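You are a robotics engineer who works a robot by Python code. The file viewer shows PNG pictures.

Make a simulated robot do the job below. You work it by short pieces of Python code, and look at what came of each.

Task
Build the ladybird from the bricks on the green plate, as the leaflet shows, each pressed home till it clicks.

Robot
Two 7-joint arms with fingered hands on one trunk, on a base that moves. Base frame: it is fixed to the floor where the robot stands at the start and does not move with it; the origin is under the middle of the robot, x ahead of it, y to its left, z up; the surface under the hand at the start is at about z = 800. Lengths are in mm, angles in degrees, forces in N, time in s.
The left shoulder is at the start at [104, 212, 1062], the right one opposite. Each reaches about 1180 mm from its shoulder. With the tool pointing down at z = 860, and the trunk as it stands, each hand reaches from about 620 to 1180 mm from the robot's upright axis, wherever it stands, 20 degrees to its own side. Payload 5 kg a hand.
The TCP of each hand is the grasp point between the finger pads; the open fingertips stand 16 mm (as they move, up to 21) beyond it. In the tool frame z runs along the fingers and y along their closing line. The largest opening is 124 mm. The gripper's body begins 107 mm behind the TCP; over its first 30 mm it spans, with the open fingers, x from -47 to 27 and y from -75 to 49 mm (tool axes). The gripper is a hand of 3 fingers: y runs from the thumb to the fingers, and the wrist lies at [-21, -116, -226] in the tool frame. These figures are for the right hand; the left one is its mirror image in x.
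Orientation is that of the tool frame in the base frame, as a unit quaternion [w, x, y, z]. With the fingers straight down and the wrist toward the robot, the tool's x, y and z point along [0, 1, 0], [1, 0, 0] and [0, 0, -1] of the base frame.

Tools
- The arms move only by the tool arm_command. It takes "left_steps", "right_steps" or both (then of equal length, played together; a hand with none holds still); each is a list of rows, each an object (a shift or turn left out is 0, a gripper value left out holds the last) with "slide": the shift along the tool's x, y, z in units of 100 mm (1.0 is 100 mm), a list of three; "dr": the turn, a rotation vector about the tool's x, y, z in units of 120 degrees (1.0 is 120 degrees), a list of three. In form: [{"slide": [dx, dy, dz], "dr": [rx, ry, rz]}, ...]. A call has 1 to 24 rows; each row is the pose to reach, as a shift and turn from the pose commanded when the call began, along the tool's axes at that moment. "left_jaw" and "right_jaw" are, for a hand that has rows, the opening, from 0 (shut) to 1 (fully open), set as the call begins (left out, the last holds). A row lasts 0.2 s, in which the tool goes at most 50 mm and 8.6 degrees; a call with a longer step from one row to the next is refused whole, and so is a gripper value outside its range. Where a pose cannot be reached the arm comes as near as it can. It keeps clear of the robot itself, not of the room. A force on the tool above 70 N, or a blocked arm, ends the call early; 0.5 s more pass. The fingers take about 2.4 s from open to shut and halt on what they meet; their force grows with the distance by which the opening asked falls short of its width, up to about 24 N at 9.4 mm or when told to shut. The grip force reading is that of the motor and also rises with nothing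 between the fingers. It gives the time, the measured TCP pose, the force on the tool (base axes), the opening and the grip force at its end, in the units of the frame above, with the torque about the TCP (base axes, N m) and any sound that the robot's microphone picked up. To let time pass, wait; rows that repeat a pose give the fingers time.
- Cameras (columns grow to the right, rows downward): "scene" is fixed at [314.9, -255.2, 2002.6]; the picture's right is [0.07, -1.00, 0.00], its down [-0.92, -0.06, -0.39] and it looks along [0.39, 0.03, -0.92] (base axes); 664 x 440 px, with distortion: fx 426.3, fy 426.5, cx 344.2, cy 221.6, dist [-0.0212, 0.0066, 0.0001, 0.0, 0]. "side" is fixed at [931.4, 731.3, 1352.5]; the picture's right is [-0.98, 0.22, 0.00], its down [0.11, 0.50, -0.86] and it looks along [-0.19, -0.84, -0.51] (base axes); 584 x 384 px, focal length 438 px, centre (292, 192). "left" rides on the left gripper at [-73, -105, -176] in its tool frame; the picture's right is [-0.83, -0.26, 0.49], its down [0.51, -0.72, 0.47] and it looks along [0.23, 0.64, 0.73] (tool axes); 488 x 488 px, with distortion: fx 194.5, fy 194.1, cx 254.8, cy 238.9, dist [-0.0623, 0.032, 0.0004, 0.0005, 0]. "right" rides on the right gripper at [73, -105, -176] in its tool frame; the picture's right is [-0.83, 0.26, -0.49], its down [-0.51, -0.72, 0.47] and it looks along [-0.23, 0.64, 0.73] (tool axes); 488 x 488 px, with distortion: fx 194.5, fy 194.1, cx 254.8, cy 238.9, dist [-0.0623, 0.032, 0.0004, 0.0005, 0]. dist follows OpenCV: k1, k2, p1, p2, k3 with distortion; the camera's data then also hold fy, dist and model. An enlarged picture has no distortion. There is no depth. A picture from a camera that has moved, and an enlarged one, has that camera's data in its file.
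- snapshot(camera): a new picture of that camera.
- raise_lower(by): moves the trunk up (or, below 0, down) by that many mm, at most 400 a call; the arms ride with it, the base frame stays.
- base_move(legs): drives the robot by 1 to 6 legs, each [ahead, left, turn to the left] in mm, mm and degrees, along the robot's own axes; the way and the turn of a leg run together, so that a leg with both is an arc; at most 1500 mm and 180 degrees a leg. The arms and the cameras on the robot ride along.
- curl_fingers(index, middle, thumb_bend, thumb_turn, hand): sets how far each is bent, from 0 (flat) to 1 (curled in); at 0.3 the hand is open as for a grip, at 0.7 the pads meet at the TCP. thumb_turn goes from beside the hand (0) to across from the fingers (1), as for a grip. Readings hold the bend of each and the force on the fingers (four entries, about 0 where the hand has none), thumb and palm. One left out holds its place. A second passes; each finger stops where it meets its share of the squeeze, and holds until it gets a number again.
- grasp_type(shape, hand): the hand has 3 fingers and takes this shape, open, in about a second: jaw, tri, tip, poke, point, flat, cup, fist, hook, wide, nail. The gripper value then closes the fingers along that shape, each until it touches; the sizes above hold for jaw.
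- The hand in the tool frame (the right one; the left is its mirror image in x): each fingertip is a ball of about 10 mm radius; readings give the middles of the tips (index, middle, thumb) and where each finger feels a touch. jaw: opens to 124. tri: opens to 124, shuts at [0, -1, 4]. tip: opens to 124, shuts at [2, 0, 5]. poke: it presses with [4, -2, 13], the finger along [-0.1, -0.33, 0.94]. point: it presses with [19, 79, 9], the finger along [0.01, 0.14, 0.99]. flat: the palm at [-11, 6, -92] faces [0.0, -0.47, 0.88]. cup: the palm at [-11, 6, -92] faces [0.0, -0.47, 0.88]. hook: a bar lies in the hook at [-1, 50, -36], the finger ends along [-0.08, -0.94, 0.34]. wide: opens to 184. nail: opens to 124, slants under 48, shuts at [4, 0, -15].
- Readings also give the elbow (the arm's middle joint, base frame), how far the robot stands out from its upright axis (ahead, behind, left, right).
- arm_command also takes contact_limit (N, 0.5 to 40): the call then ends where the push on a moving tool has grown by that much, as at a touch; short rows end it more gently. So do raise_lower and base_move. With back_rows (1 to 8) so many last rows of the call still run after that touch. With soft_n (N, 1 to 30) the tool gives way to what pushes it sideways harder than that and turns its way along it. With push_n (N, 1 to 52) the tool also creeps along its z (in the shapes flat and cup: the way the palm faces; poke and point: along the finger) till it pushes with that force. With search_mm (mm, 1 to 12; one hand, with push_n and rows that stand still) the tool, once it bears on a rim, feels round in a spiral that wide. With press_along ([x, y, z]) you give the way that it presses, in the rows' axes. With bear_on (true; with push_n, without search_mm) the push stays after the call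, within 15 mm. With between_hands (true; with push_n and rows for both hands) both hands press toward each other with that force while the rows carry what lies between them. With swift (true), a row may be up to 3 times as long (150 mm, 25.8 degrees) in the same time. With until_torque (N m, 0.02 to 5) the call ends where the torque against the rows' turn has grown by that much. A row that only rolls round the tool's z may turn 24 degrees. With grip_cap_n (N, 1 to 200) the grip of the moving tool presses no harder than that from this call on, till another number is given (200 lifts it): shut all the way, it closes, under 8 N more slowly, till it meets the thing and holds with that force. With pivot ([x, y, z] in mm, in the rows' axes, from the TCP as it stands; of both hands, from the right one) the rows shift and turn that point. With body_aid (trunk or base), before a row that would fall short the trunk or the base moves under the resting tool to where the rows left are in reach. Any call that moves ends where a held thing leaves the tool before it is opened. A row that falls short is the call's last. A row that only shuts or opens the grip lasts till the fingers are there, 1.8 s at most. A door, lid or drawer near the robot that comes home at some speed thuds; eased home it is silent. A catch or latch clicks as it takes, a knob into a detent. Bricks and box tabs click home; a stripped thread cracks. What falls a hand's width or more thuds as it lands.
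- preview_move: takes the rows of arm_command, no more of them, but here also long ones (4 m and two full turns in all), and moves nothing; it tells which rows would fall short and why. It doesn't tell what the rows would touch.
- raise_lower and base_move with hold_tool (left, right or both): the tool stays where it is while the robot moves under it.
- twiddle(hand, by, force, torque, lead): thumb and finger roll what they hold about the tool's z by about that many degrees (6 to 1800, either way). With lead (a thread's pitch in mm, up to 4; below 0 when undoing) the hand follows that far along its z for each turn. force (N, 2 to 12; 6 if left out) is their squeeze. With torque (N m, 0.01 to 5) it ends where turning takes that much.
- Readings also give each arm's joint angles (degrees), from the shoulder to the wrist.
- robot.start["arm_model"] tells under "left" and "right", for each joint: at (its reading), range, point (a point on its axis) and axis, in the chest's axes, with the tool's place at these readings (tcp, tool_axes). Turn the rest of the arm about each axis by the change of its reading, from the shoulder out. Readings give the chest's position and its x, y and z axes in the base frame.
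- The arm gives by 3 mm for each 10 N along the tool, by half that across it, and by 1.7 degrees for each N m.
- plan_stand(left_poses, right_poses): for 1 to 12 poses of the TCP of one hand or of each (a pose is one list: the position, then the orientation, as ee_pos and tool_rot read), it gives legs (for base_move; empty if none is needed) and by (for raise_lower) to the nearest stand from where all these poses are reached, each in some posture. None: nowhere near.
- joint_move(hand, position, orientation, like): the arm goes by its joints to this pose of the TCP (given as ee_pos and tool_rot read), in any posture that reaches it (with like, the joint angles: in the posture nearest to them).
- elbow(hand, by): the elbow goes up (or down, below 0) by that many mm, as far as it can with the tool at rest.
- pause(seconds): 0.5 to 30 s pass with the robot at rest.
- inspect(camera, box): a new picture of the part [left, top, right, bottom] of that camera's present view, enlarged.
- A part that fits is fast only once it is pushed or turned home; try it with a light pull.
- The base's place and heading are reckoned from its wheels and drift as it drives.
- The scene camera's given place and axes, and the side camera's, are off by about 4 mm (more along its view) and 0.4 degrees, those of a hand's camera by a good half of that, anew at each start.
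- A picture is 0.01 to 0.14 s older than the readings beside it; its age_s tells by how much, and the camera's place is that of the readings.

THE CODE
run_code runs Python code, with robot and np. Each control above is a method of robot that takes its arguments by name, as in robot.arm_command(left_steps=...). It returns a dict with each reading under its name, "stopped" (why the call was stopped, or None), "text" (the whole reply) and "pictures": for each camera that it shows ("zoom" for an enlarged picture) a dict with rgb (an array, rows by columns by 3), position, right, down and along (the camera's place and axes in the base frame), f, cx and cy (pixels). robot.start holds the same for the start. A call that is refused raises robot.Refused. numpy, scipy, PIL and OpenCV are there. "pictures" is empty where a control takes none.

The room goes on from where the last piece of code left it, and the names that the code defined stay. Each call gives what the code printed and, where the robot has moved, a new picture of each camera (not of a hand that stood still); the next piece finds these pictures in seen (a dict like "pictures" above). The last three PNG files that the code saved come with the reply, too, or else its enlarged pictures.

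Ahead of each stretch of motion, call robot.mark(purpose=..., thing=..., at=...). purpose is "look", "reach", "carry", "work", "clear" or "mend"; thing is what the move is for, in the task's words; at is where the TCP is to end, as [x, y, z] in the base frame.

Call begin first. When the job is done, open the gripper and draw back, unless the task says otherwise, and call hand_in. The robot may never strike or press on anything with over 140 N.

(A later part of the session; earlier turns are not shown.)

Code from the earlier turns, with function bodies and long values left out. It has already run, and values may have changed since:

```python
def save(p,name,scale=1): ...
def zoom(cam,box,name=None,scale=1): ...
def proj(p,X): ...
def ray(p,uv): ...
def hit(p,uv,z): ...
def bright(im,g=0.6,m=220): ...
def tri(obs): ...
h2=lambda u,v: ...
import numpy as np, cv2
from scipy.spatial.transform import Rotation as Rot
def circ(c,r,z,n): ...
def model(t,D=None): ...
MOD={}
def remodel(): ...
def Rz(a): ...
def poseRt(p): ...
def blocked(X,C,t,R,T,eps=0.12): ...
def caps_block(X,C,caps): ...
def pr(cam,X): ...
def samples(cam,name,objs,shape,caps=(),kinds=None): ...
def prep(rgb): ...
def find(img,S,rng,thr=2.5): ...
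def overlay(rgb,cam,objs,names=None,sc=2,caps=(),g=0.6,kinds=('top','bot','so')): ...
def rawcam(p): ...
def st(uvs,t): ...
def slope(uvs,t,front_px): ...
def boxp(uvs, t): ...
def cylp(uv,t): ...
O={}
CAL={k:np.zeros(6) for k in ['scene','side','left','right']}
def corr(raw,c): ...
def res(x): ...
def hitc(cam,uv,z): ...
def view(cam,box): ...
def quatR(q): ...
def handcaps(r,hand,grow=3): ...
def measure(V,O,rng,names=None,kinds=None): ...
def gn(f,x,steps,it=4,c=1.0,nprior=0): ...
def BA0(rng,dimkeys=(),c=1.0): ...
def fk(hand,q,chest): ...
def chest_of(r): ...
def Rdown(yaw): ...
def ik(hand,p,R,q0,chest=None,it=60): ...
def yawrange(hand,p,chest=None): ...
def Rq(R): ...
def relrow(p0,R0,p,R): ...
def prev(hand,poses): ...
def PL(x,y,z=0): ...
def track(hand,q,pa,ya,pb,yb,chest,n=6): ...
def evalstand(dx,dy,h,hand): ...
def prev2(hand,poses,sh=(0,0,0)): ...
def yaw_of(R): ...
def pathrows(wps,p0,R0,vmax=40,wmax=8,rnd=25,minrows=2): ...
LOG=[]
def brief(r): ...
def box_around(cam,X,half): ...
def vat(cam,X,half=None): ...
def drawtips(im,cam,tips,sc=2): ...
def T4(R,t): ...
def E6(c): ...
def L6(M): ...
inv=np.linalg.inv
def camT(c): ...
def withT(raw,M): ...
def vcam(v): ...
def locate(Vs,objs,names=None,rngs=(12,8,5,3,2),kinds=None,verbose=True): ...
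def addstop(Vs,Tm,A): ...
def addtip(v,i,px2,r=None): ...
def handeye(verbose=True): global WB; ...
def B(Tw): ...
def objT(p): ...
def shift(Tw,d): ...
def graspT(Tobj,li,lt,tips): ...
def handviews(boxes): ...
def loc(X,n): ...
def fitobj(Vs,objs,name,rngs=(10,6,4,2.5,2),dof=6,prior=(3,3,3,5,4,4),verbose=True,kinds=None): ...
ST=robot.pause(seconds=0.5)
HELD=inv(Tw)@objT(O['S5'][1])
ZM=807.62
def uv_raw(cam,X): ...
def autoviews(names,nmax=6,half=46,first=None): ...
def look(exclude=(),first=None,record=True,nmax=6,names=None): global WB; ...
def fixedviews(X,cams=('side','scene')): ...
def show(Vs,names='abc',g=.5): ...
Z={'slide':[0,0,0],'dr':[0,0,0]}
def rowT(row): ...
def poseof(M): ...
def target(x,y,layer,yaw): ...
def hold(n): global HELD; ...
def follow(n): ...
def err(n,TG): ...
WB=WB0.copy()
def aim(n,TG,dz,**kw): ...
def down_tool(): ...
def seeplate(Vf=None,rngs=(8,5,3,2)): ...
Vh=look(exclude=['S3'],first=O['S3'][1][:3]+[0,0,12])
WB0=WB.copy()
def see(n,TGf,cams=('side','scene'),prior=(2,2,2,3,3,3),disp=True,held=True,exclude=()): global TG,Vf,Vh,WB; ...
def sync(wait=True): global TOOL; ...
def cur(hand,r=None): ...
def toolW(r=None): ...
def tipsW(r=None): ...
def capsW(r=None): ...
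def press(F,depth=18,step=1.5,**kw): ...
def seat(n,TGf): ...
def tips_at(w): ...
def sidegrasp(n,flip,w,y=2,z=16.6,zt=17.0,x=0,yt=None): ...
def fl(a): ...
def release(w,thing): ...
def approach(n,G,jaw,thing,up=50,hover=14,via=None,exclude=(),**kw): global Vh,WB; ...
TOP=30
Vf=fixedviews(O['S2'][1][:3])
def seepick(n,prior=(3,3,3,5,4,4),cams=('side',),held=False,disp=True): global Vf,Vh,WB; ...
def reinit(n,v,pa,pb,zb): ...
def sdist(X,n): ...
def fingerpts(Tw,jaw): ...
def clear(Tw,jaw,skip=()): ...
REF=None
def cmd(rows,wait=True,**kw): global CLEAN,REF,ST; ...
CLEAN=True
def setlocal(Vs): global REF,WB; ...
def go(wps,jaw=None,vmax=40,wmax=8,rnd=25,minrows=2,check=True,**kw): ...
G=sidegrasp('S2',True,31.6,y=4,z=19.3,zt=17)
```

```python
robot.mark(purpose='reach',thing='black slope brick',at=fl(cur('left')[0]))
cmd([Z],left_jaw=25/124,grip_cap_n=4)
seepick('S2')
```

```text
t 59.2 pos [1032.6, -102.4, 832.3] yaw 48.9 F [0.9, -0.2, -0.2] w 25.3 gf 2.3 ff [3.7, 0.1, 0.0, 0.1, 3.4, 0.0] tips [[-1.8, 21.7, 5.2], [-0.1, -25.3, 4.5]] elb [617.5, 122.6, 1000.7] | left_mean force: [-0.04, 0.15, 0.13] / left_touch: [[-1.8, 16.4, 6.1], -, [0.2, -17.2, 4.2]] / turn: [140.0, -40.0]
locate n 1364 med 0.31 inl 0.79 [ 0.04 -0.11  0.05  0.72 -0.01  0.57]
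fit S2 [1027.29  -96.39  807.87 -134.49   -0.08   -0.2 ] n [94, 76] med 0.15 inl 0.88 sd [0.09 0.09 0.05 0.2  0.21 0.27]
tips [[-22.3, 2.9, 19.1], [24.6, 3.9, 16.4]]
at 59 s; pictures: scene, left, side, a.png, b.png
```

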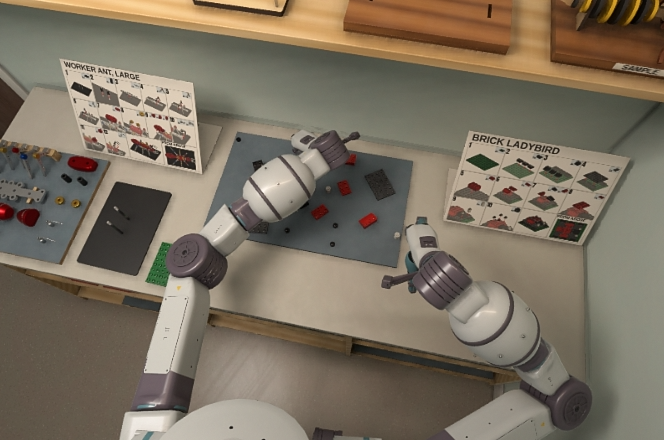

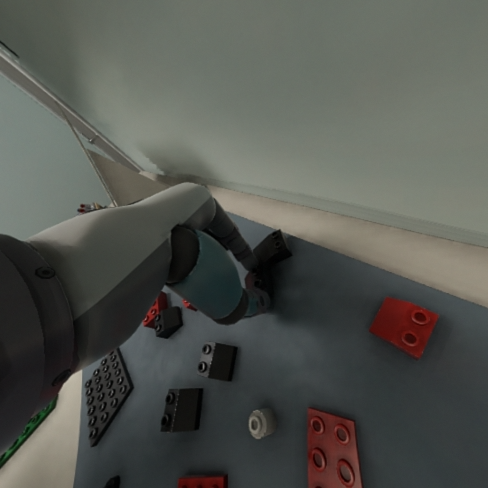

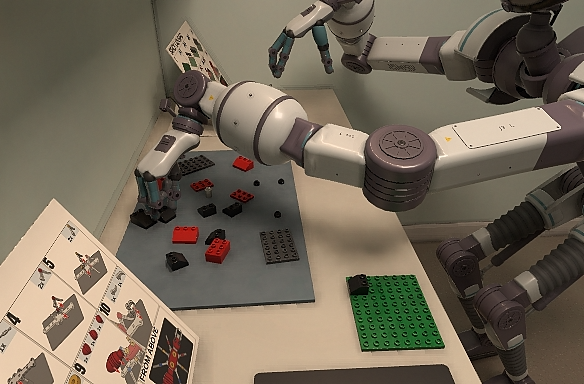

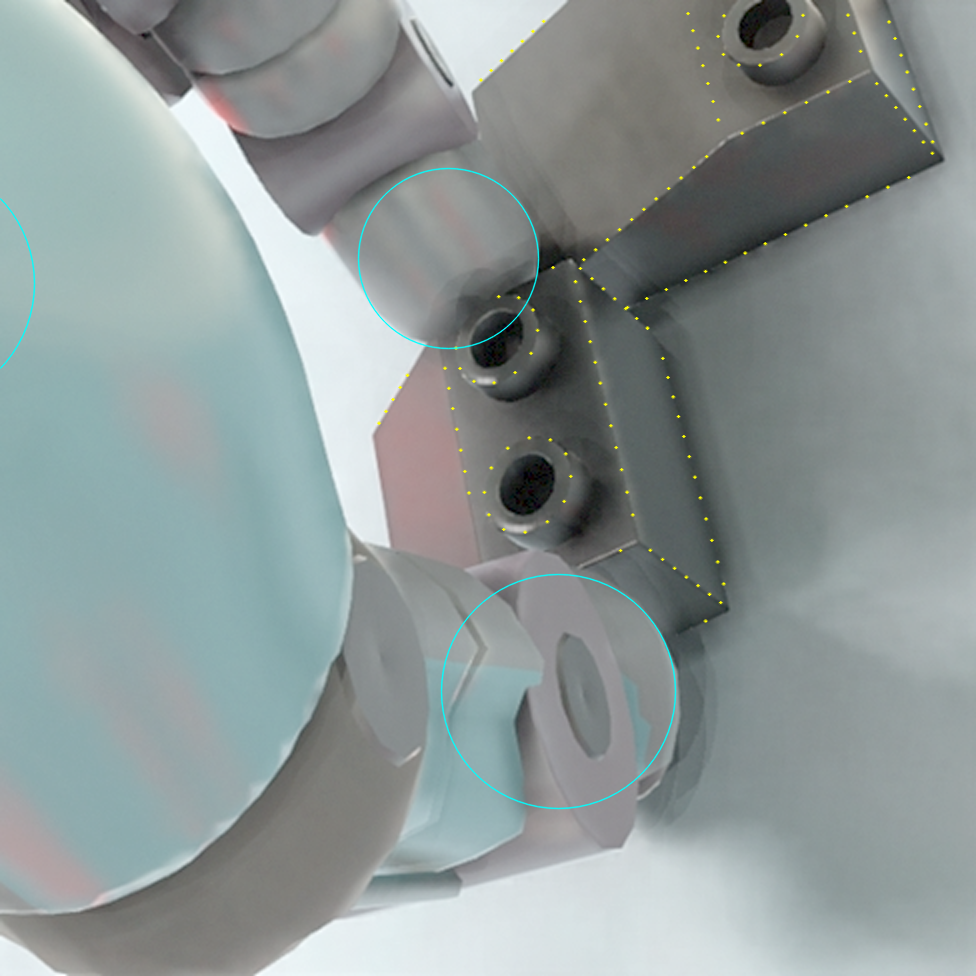

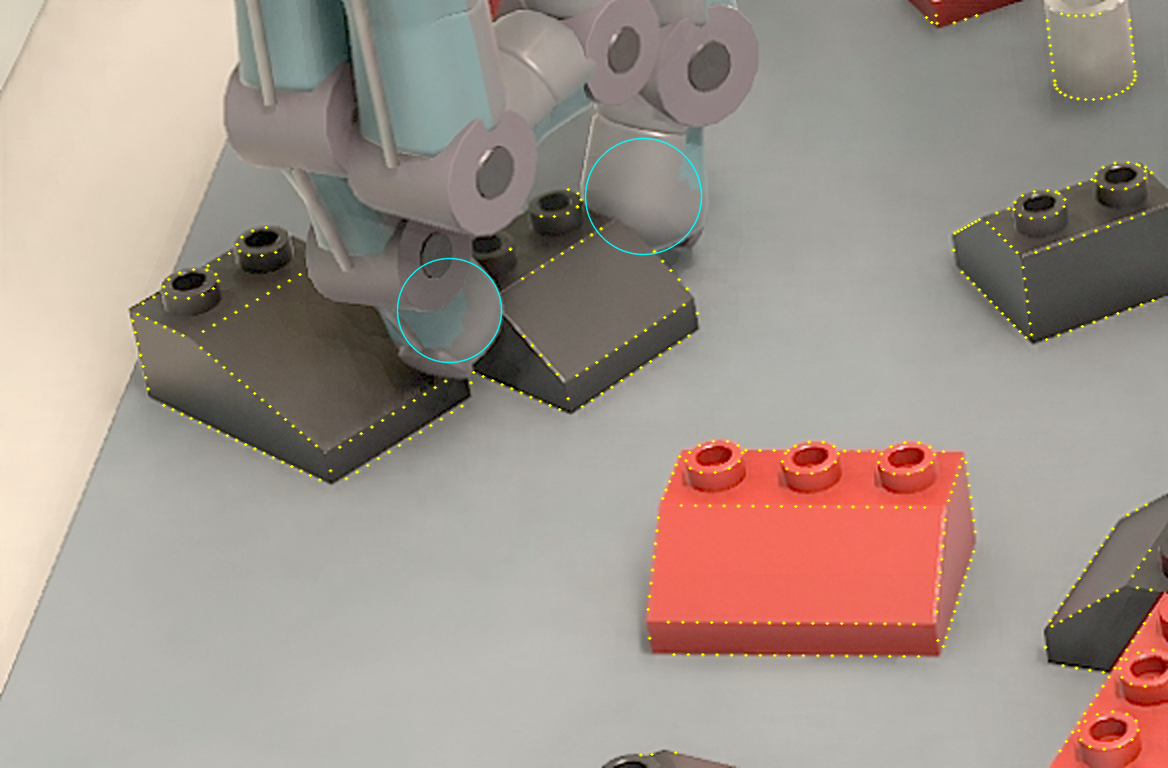

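```python
TGf=(0,48,0,180); TG=target(*TGf); Gp=TG@inv(HELD); H0=HELD.copy()
robot.mark(purpose='carry',thing='black slope brick',at=fl(B(shift(Gp,(0,0,6)))[0]))
go([B(shift(REF,(0,0,18)))],vmax=10)
seepick('S2',held=True); print(L6(inv(H0)@HELD))
```

```text
t 60.5 pos [1030.5, -104.4, 850.6] yaw 48.9 F [-0.2, 0.6, -0.2] w 29.3 gf 3.9 ff [3.4, 0.1, 0.1, 0.0, 3.4, 0.0] tips [[-1.8, 21.7, 5.2], [0.4, -24.7, 2.6]] elb [615.4, 120.6, 1011.7] | left_touch: [[-1.7, 14.4, 5.3], -, [-0.5, -16.4, 4.2]] / turn: [140.0, -40.0]
locate n 1622 med 0.27 inl 0.80 [-0.11 -0.03 -0.02  0.36  0.19  0.13]
fit S2 [1027.57  -97.86  826.61 -134.62   -0.26   -0.12] n [94, 74] med 0.30 inl 0.93 sd [0.09 0.09 0.06 0.21 0.23 0.27]
tips [[-22.5, 2.6, 18.2], [24.0, 3.1, 17.4]]
[ 0.13 -0.13 -0.12  0.24  0.33  0.88]
at 60 s; pictures: scene, left, side, a.png, b.png
```

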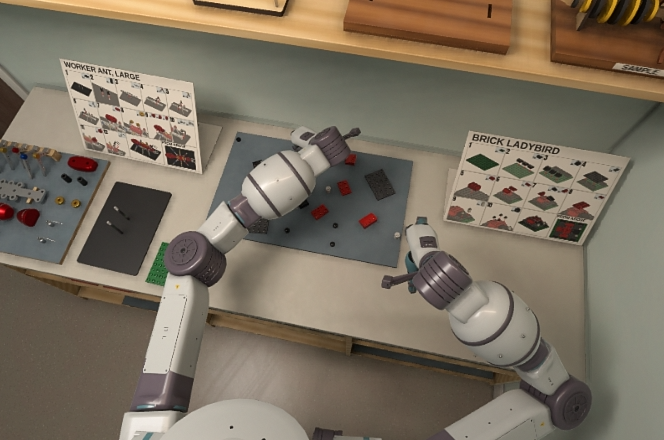

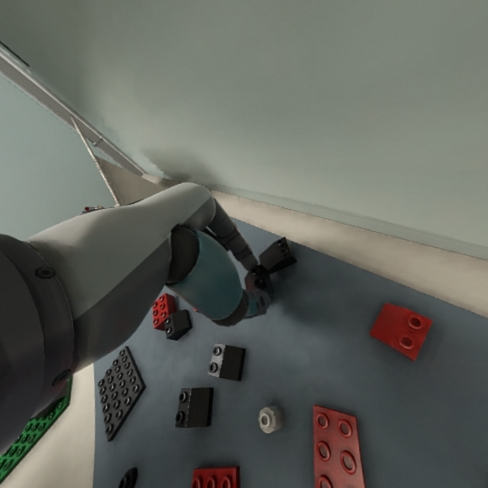

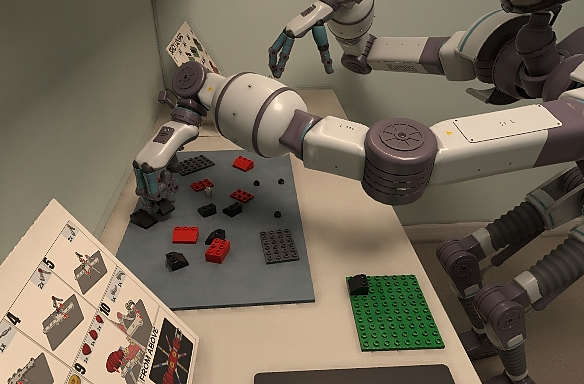

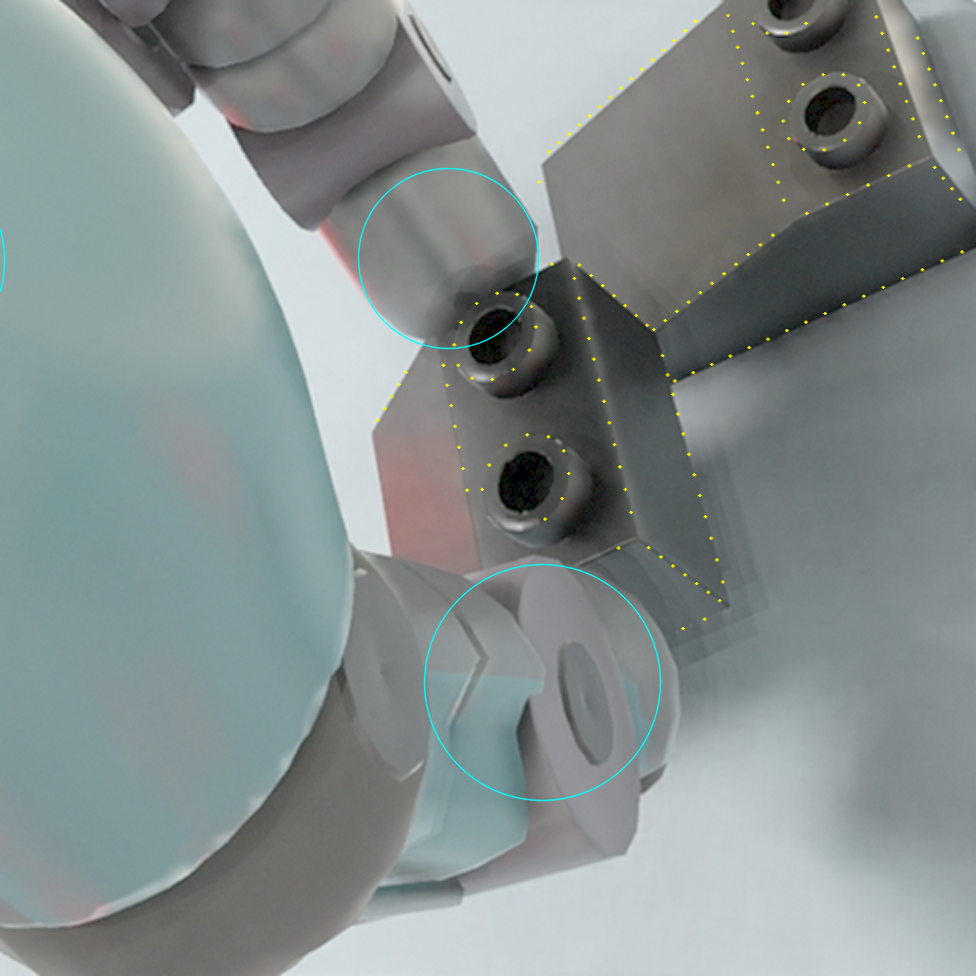

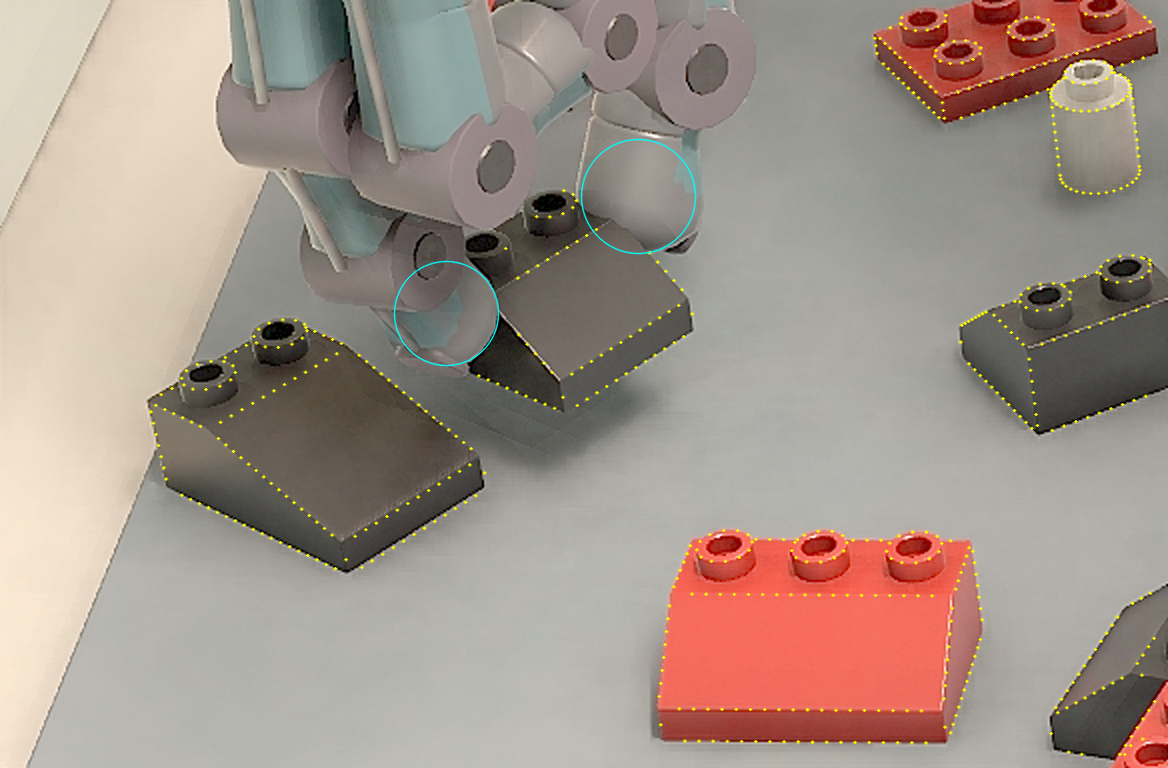

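```python
def carry(n,TGf,thing,hover=15,via=None,rise=None,**kw):
    global WB,TG
    TG=target(*TGf); Gp=TG@inv(HELD); Tw=REF if REF is not None else toolW(); WB=WB0.copy()
    robot.mark(purpose='carry',thing=thing,at=fl(B(shift(Gp,(0,0,4)))[0]))
    bot=O[n][1][2]; up=rise if rise is not None else max(ZM+45,O['green'][1][2]+TOP+22)-bot; zt=max(Tw[2,3]+up,Gp[2,3]+hover+25)
    w=[B(shift(Tw,(0,0,zt-Tw[2,3])))]+[B(v) for v in (via or [])]+[B(shift(Gp,(0,0,zt-Gp[2,3]))),B(shift(Gp,(0,0,hover)))]
    return go(w,**kw)
def aim(n,dz,**kw):
    kw.setdefault('vmax',6); return go([B(shift(TG,(0,0,dz))@inv(HELD))],check=False,**kw)
carry('S2',TGf,'black slope brick',hover=15)
e=see('S2',TGf)
```

```text
t 65.0 pos [704.1, 241.0, 844.2] yaw -96.4 F [0.1, -0.4, -0.5] w 29.3 gf 3.8 ff [3.4, 0.0, 0.0, 0.0, 3.4, 0.0] tips [[-1.8, 21.7, 5.2], [0.4, -24.7, 2.6]] elb [337.1, 540.9, 987.5] | left_touch: [[-1.8, 15.1, 4.6], -, [-1.1, -17.5, 4.5]] / turn: [120.0, -220.0]
fit green [655.13 253.66 799.77 -99.89   0.     0.  ] n [1437, 2013] med 0.16 inl 0.91 sd [0.01 0.01 0.01]
locate n 4252 med 0.27 inl 0.84 [ 0.08 -0.03  0.03 -0.55  1.28  1.77]
fit S2 [703.3  245.99 820.96  80.38  -0.25   0.14] n [91, 39, 85] med 0.20 inl 0.88 sd [0.06 0.11 0.09 0.16 0.24 0.22]
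ERR [ 0.72 -0.78 14.79  0.27  0.09  0.27] tips [[-22.4, 2.8, 18.8], [24.2, 3.0, 18.1]]
at 65 s; pictures: scene, left, side, a.png, b.png, c.png
```

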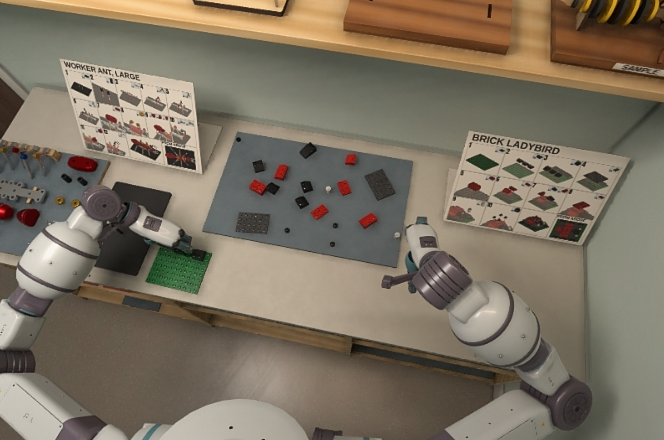

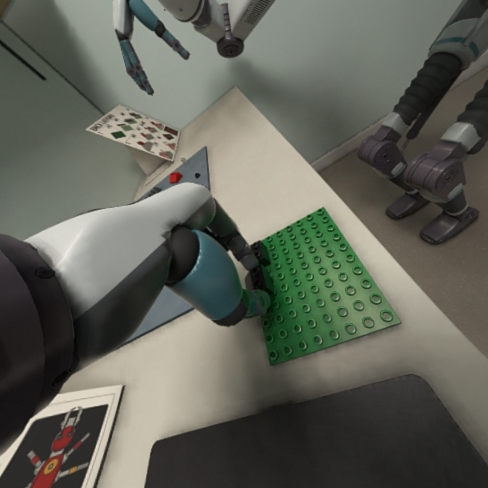

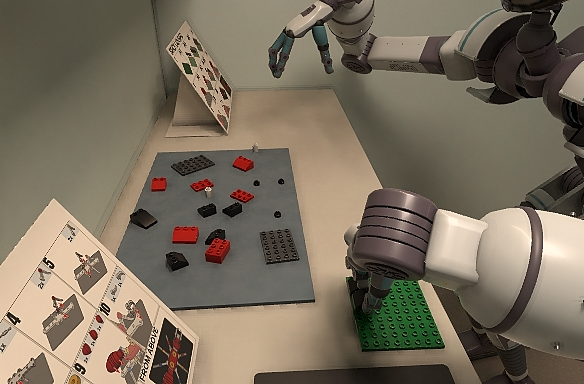

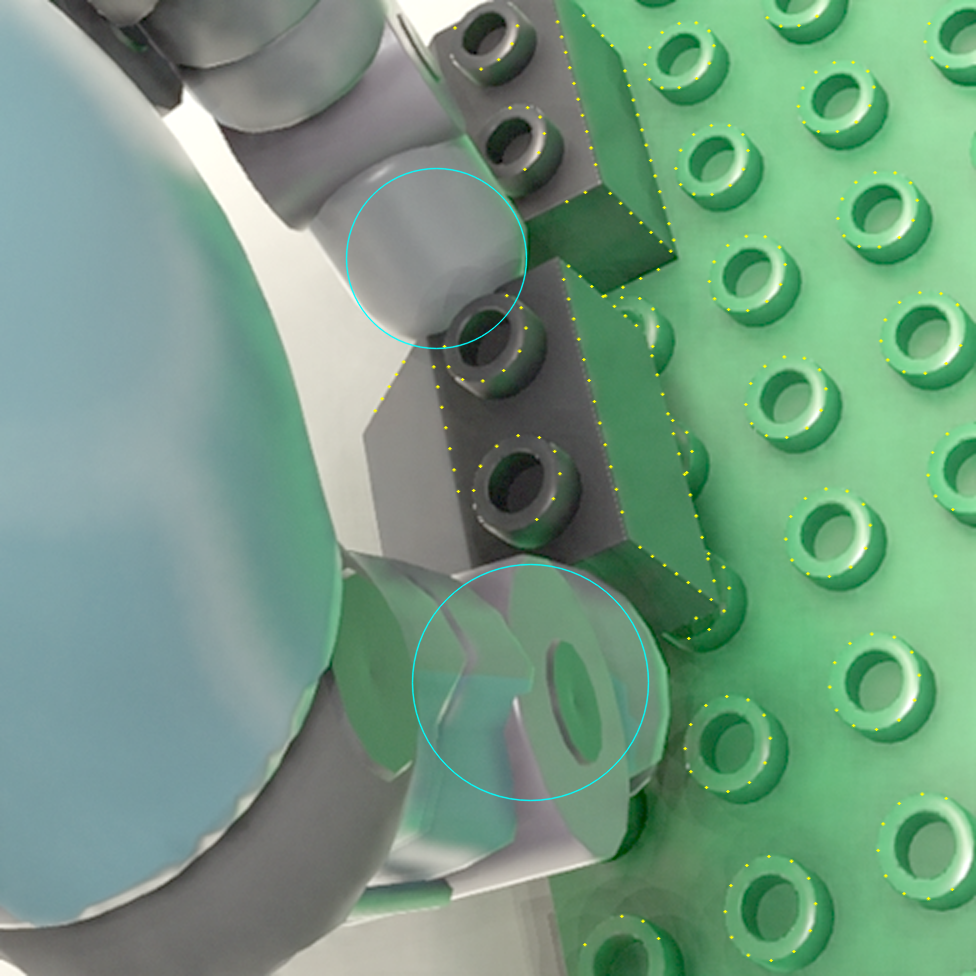

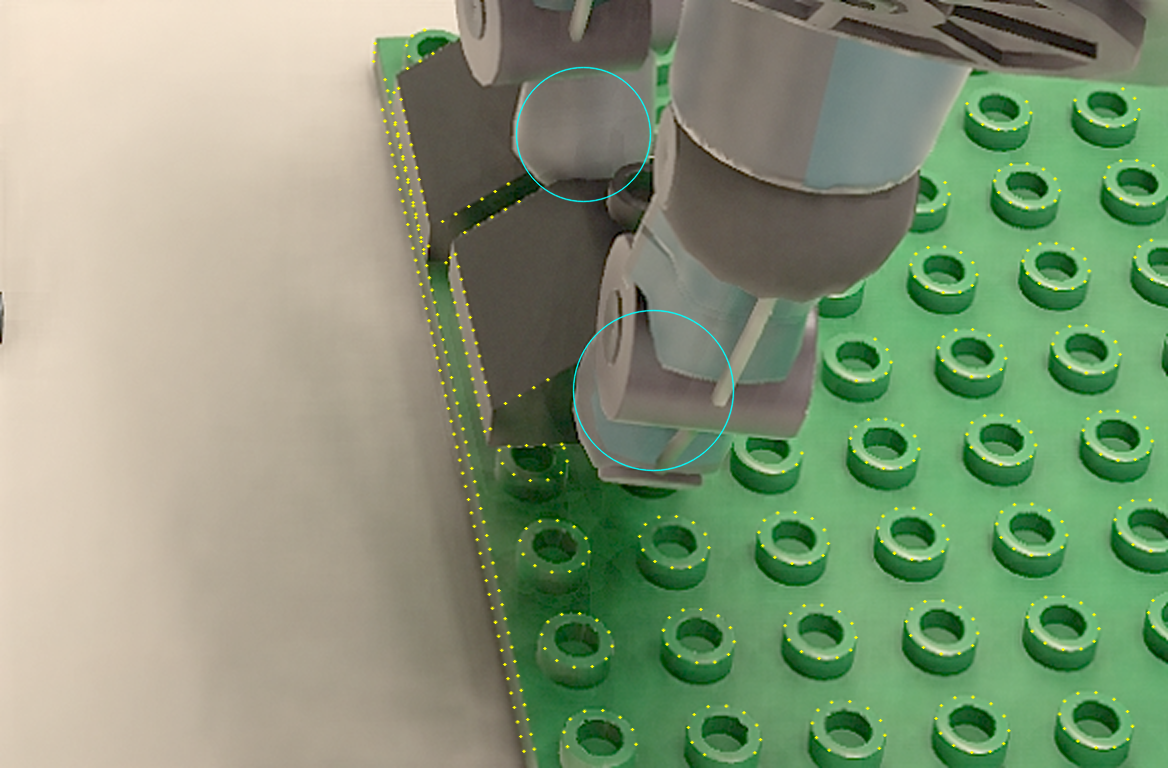

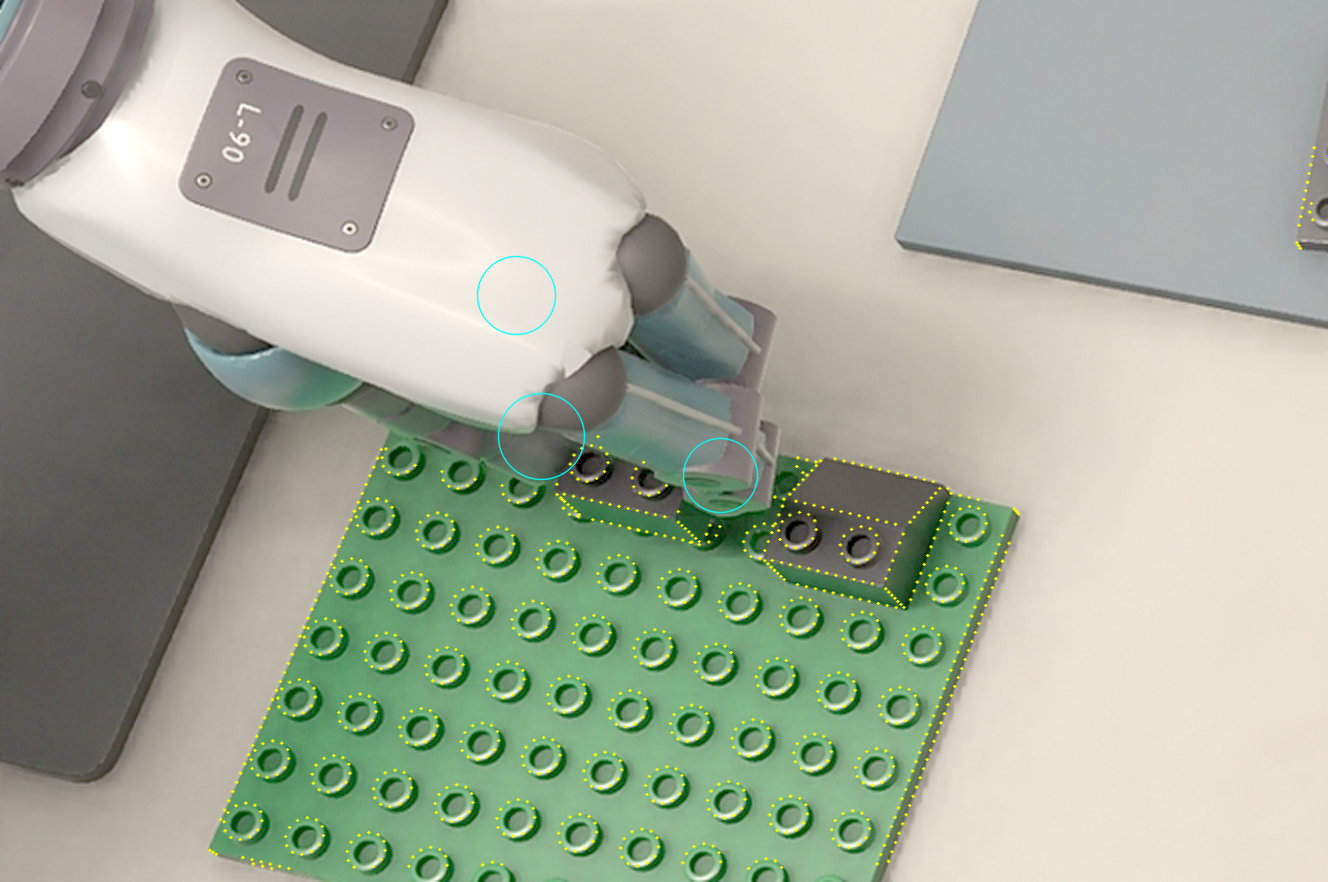

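```python
aim('S2',7.2)
e=see('S2',TGf,disp=False)
```

```text
t 65.9 pos [702.6, 241.9, 837.1] yaw -97.1 F [-0.6, -0.5, -0.9] w 29.3 gf 3.9 ff [3.6, 0.0, 0.0, 0.0, 3.7, 0.0] tips [[-1.8, 21.7, 5.2], [-1.3, -24.8, 3.1]] elb [333.0, 540.8, 987.5] | left_touch: [[-2.4, 15.2, 4.6], -, [-2.6, -17.0, 4.7]] / turn: [120.0, -210.0]
fit green [655.13 253.66 799.77 -99.89   0.     0.  ] n [1335, 1961] med 0.16 inl 0.91 sd [0.01 0.01 0.01]
locate n 3681 med 0.28 inl 0.83 [0.04 0.03 0.05 0.07 1.54 1.31]
fit S2 [701.47 245.57 813.71  82.03   0.03   0.64] n [93, 39, 83] med 0.21 inl 0.89 sd [0.06 0.12 0.1  0.17 0.26 0.22]
ERR [-0.01  0.96  7.54  1.92  0.64  0.09] tips [[-22.3, 3.0, 18.8], [24.2, 3.2, 17.4]]
at 66 s; pictures: scene, left, side, 590_zoom.png, 592_zoom.png, 594_zoom.png
```

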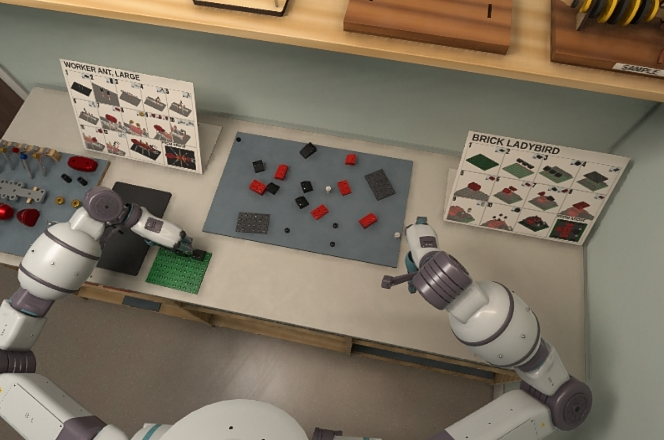

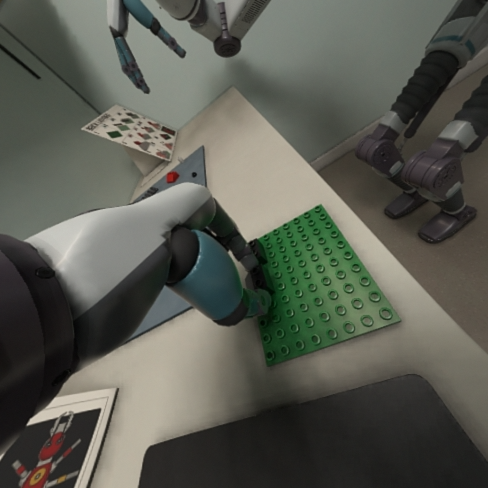

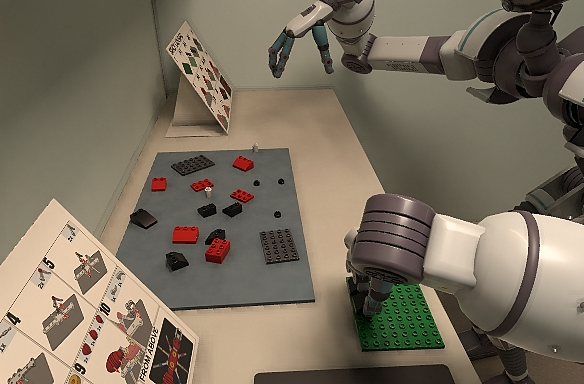

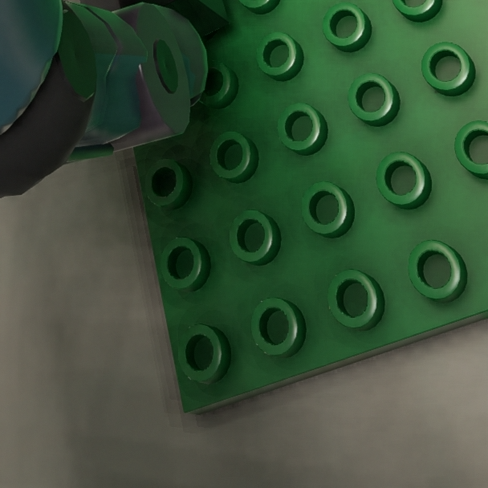

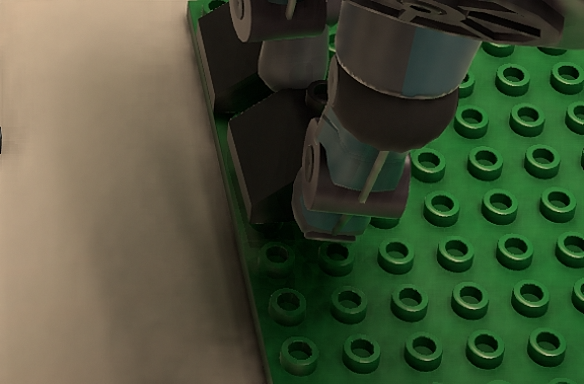

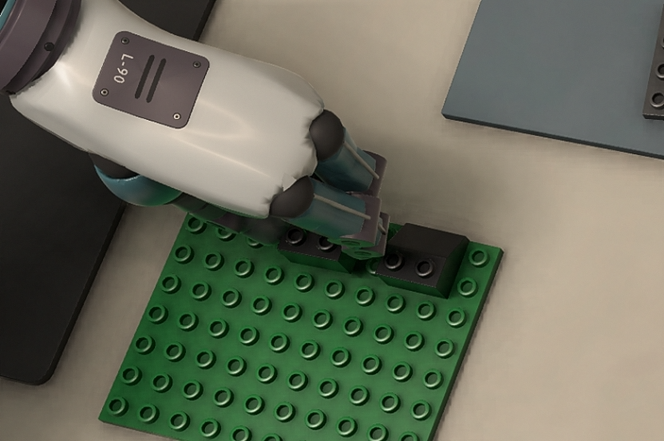

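```python
aim('S2',7.2)
e=see('S2',TGf,disp=False)
```

```text
t 66.8 pos [702.4, 239.7, 836.7] yaw -98.9 F [-0.1, -0.4, -0.2] w 29.2 gf 4.2 ff [3.8, 0.0, 0.0, 0.0, 4.0, 0.1] tips [[-1.8, 21.7, 5.2], [0.7, -24.3, 2.2]] elb [342.0, 543.1, 990.3] | left_touch: [[-1.6, 15.2, 5.1], -, [-0.9, -16.0, 4.6]] / turn: [120.0, -220.0]
fit green [655.12 253.67 799.77 -99.89   0.     0.  ] n [1389, 1991] med 0.16 inl 0.91 sd [0.01 0.01 0.01]
locate n 3724 med 0.25 inl 0.85 [ 0.   -0.05 -0.01  0.13  0.78 -0.72]
fit S2 [702.6  244.87 813.37  78.66   0.16  -0.39] n [99, 36, 75] med 0.24 inl 0.88 sd [0.06 0.12 0.1  0.18 0.25 0.22]
ERR [-0.51 -0.28  7.2  -1.45 -0.36 -0.23] tips [[-22.1, 2.9, 19.1], [24.1, 2.5, 18.6]]
at 67 s; pictures: scene, side, 610_zoom.png, 612_zoom.png, 614_zoom.png
```

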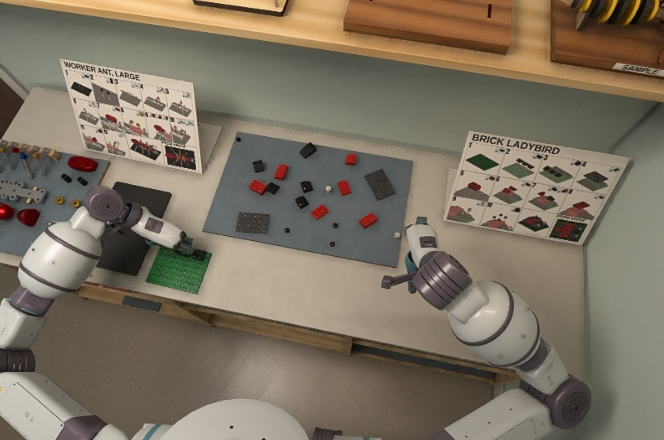

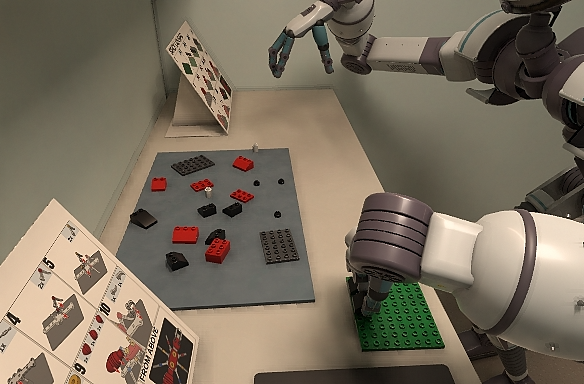

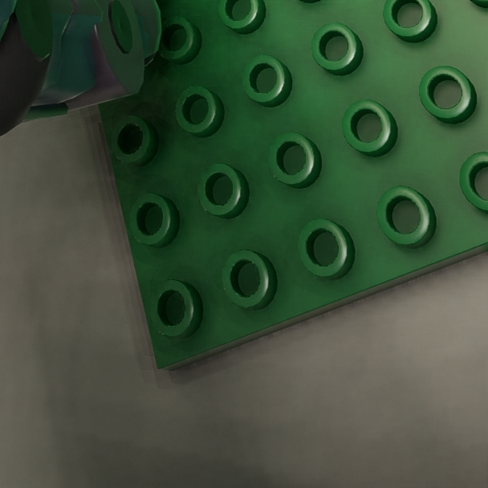

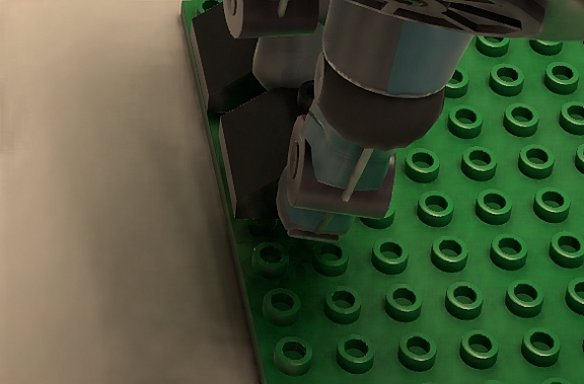

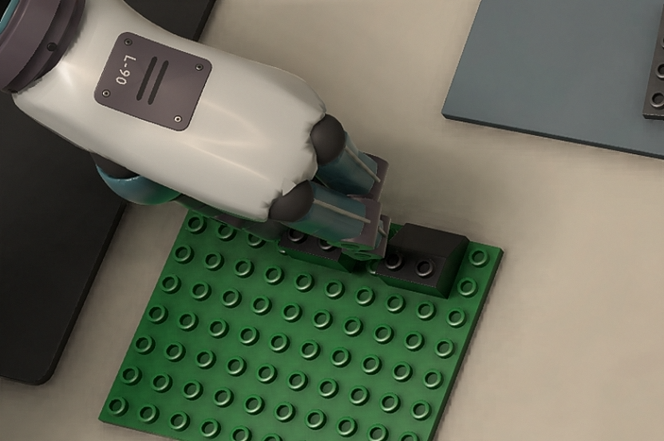

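```python
cmd([Z],left_jaw=33/124)
O['S2'][1][2]-=3.5
e=see('S2',TGf,held=False,prior=(3,3,3,5,5,5))
```

```text
t 67.6 pos [702.9, 241.7, 837.1] yaw -98.9 F [0.7, 0.3, 0.1] w 31.1 gf 0.0 ff [0.2, 0.0, 0.0, 0.0, 0.1, 0.0] tips [[-2.1, 23.3, 5.0], [0.2, -26.9, 3.8]] elb [337.7, 542.4, 989.4] | left_mean force: [0.07, 0.06, -0.34] / turn: [120.0, -220.0]
fit green [655.12 253.66 799.77 -99.89   0.     0.  ] n [1335, 1981] med 0.16 inl 0.91 sd [0.01 0.01 0.01]
locate n 3959 med 0.26 inl 0.84 [-0.11  0.    0.07 -0.3  -0.58  0.54]
fit S2 [702.62 244.85 812.99  78.55  -0.55   0.3 ] n [107, 40, 76] med 0.21 inl 0.89 sd [0.06 0.12 0.1  0.17 0.23 0.23]
ERR [-0.52 -0.31  6.82 -1.55  0.2   0.59] tips [[-23.7, 3.5, 19.3], [26.5, 3.4, 17.5]]
at 68 s; pictures: scene, side, a.png, b.png, c.png
```

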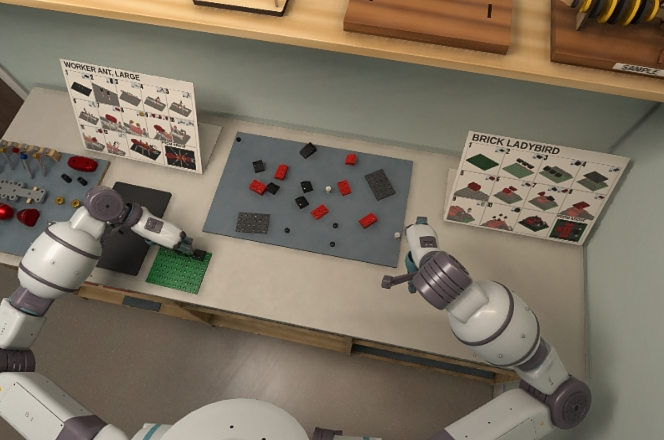

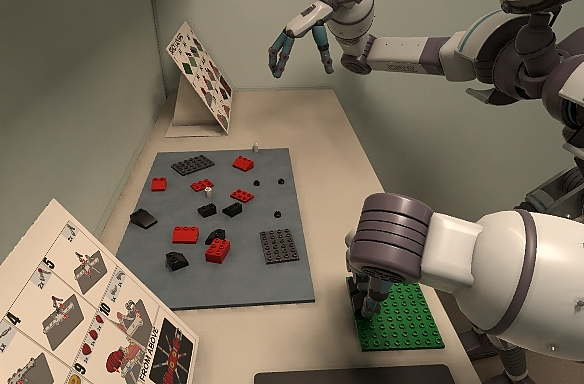

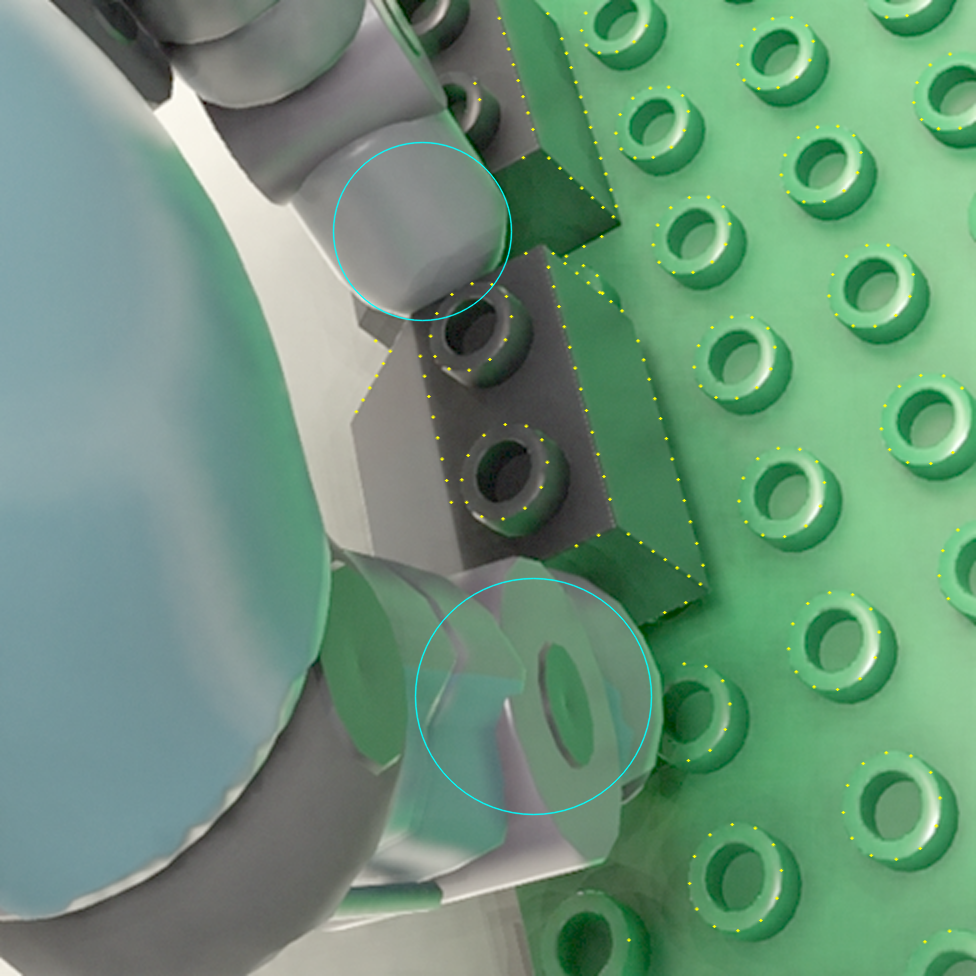

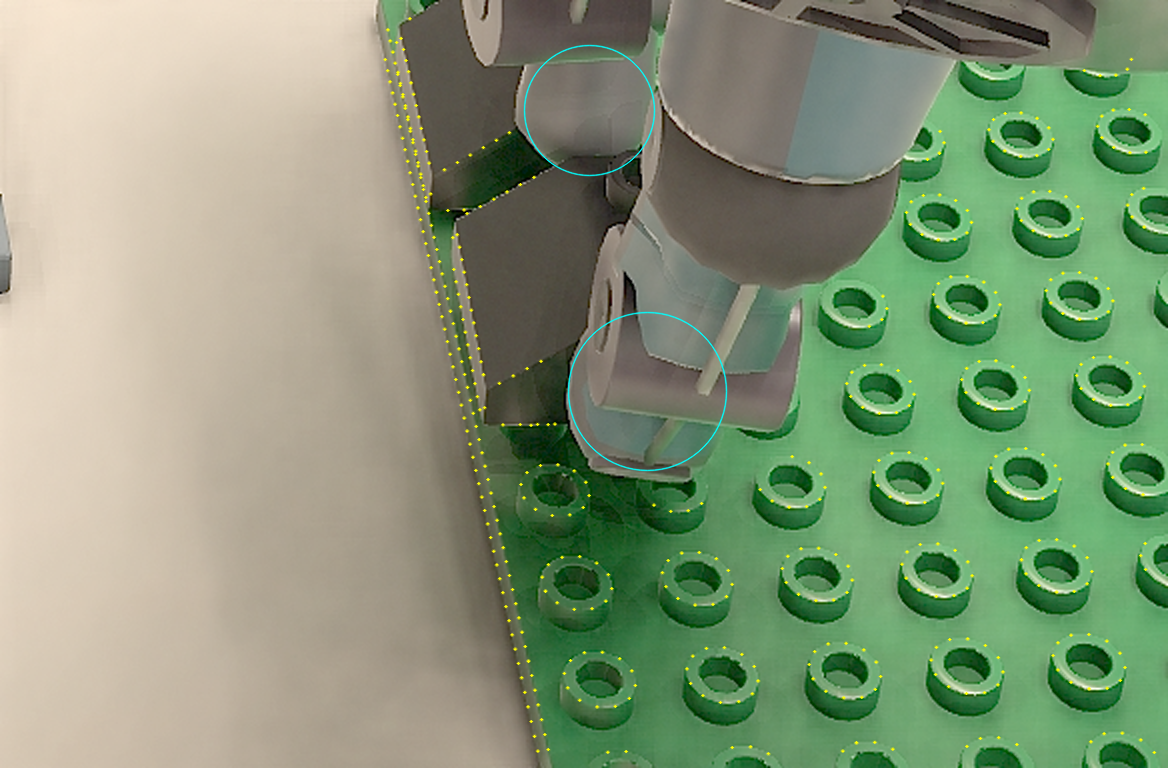

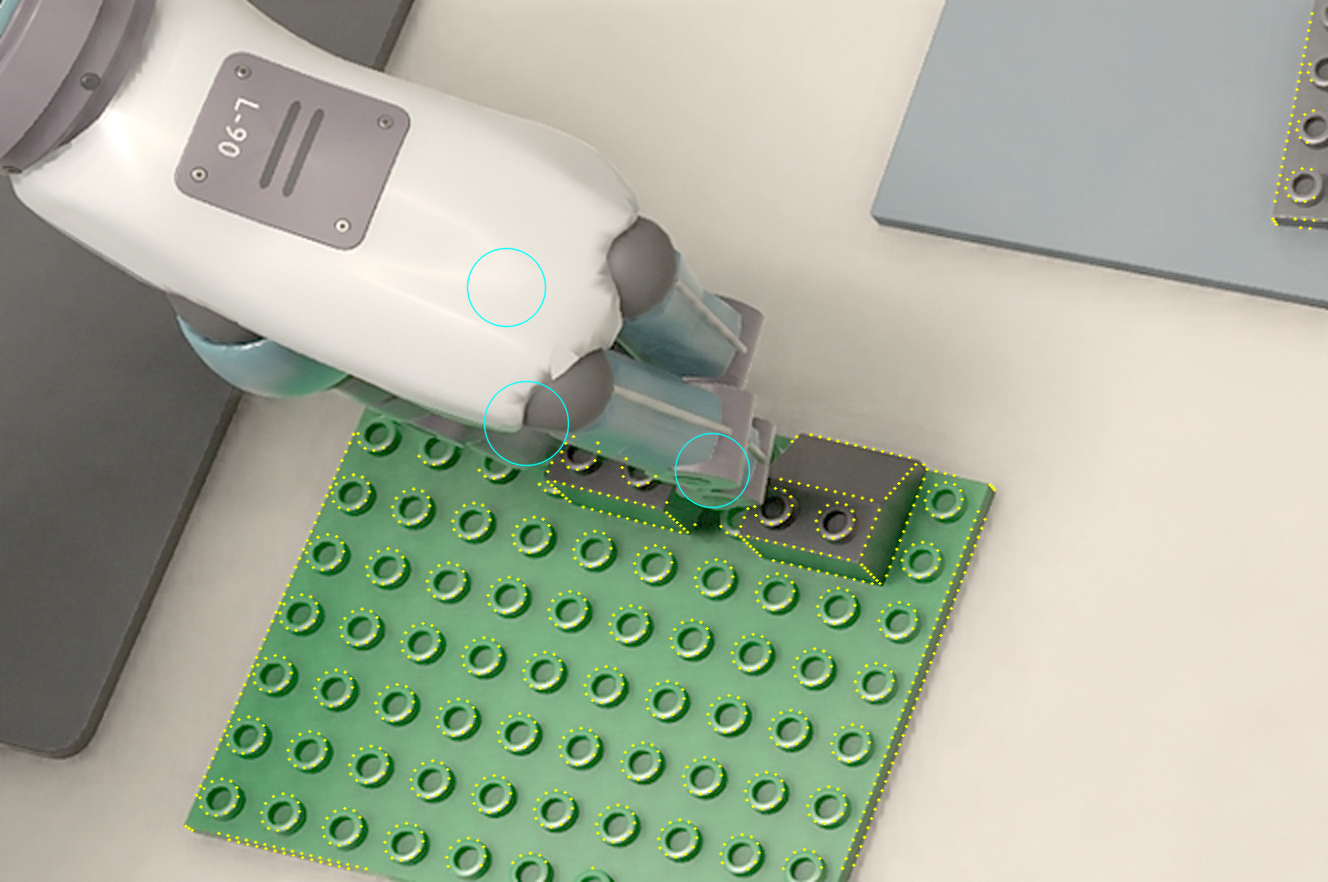

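```python
cmd([Z],left_jaw=36.2/124)
O['S2'][1][2]-=3
e=see('S2',TGf,held=False,prior=(3,3,3,5,5,5))
```

```text
t 68.3 pos [702.9, 241.8, 837.1] yaw -98.9 F [0.3, 0.6, -0.6] w 36.4 gf 0.0 ff [0.4, 0.0, 0.1, 0.1, 0.1, 0.0] tips [[-1.5, 26.3, 5.3], [-0.2, -29.4, 4.6]] elb [337.7, 542.4, 989.4] | left_mean force: [0.02, 0.27, 0.04] / left_touch: [[-4.7, 31.7, 14.6], -, -] / turn: [120.0, -220.0]
fit green [ 654.98  252.55  799.77 -100.19    0.      0.  ] n [1321, 1974] med 0.15 inl 0.91 sd [0.01 0.01 0.01]
locate n 3914 med 0.25 inl 0.85 [-0.13 -0.01  0.09 -0.21 -0.59  0.51]
fit S2 [702.26 243.95 809.74  79.93   0.97   0.78] n [116, 43, 82] med 0.25 inl 0.89 sd [0.06 0.11 0.1  0.17 0.22 0.23]
ERR [-0.09 -0.06  3.57  0.12  0.94 -0.82] tips [[-25.1, 3.5, 23.2], [30.5, 3.3, 19.1]]
at 68 s; pictures: scene, left, side, a.png, b.png, c.png
```

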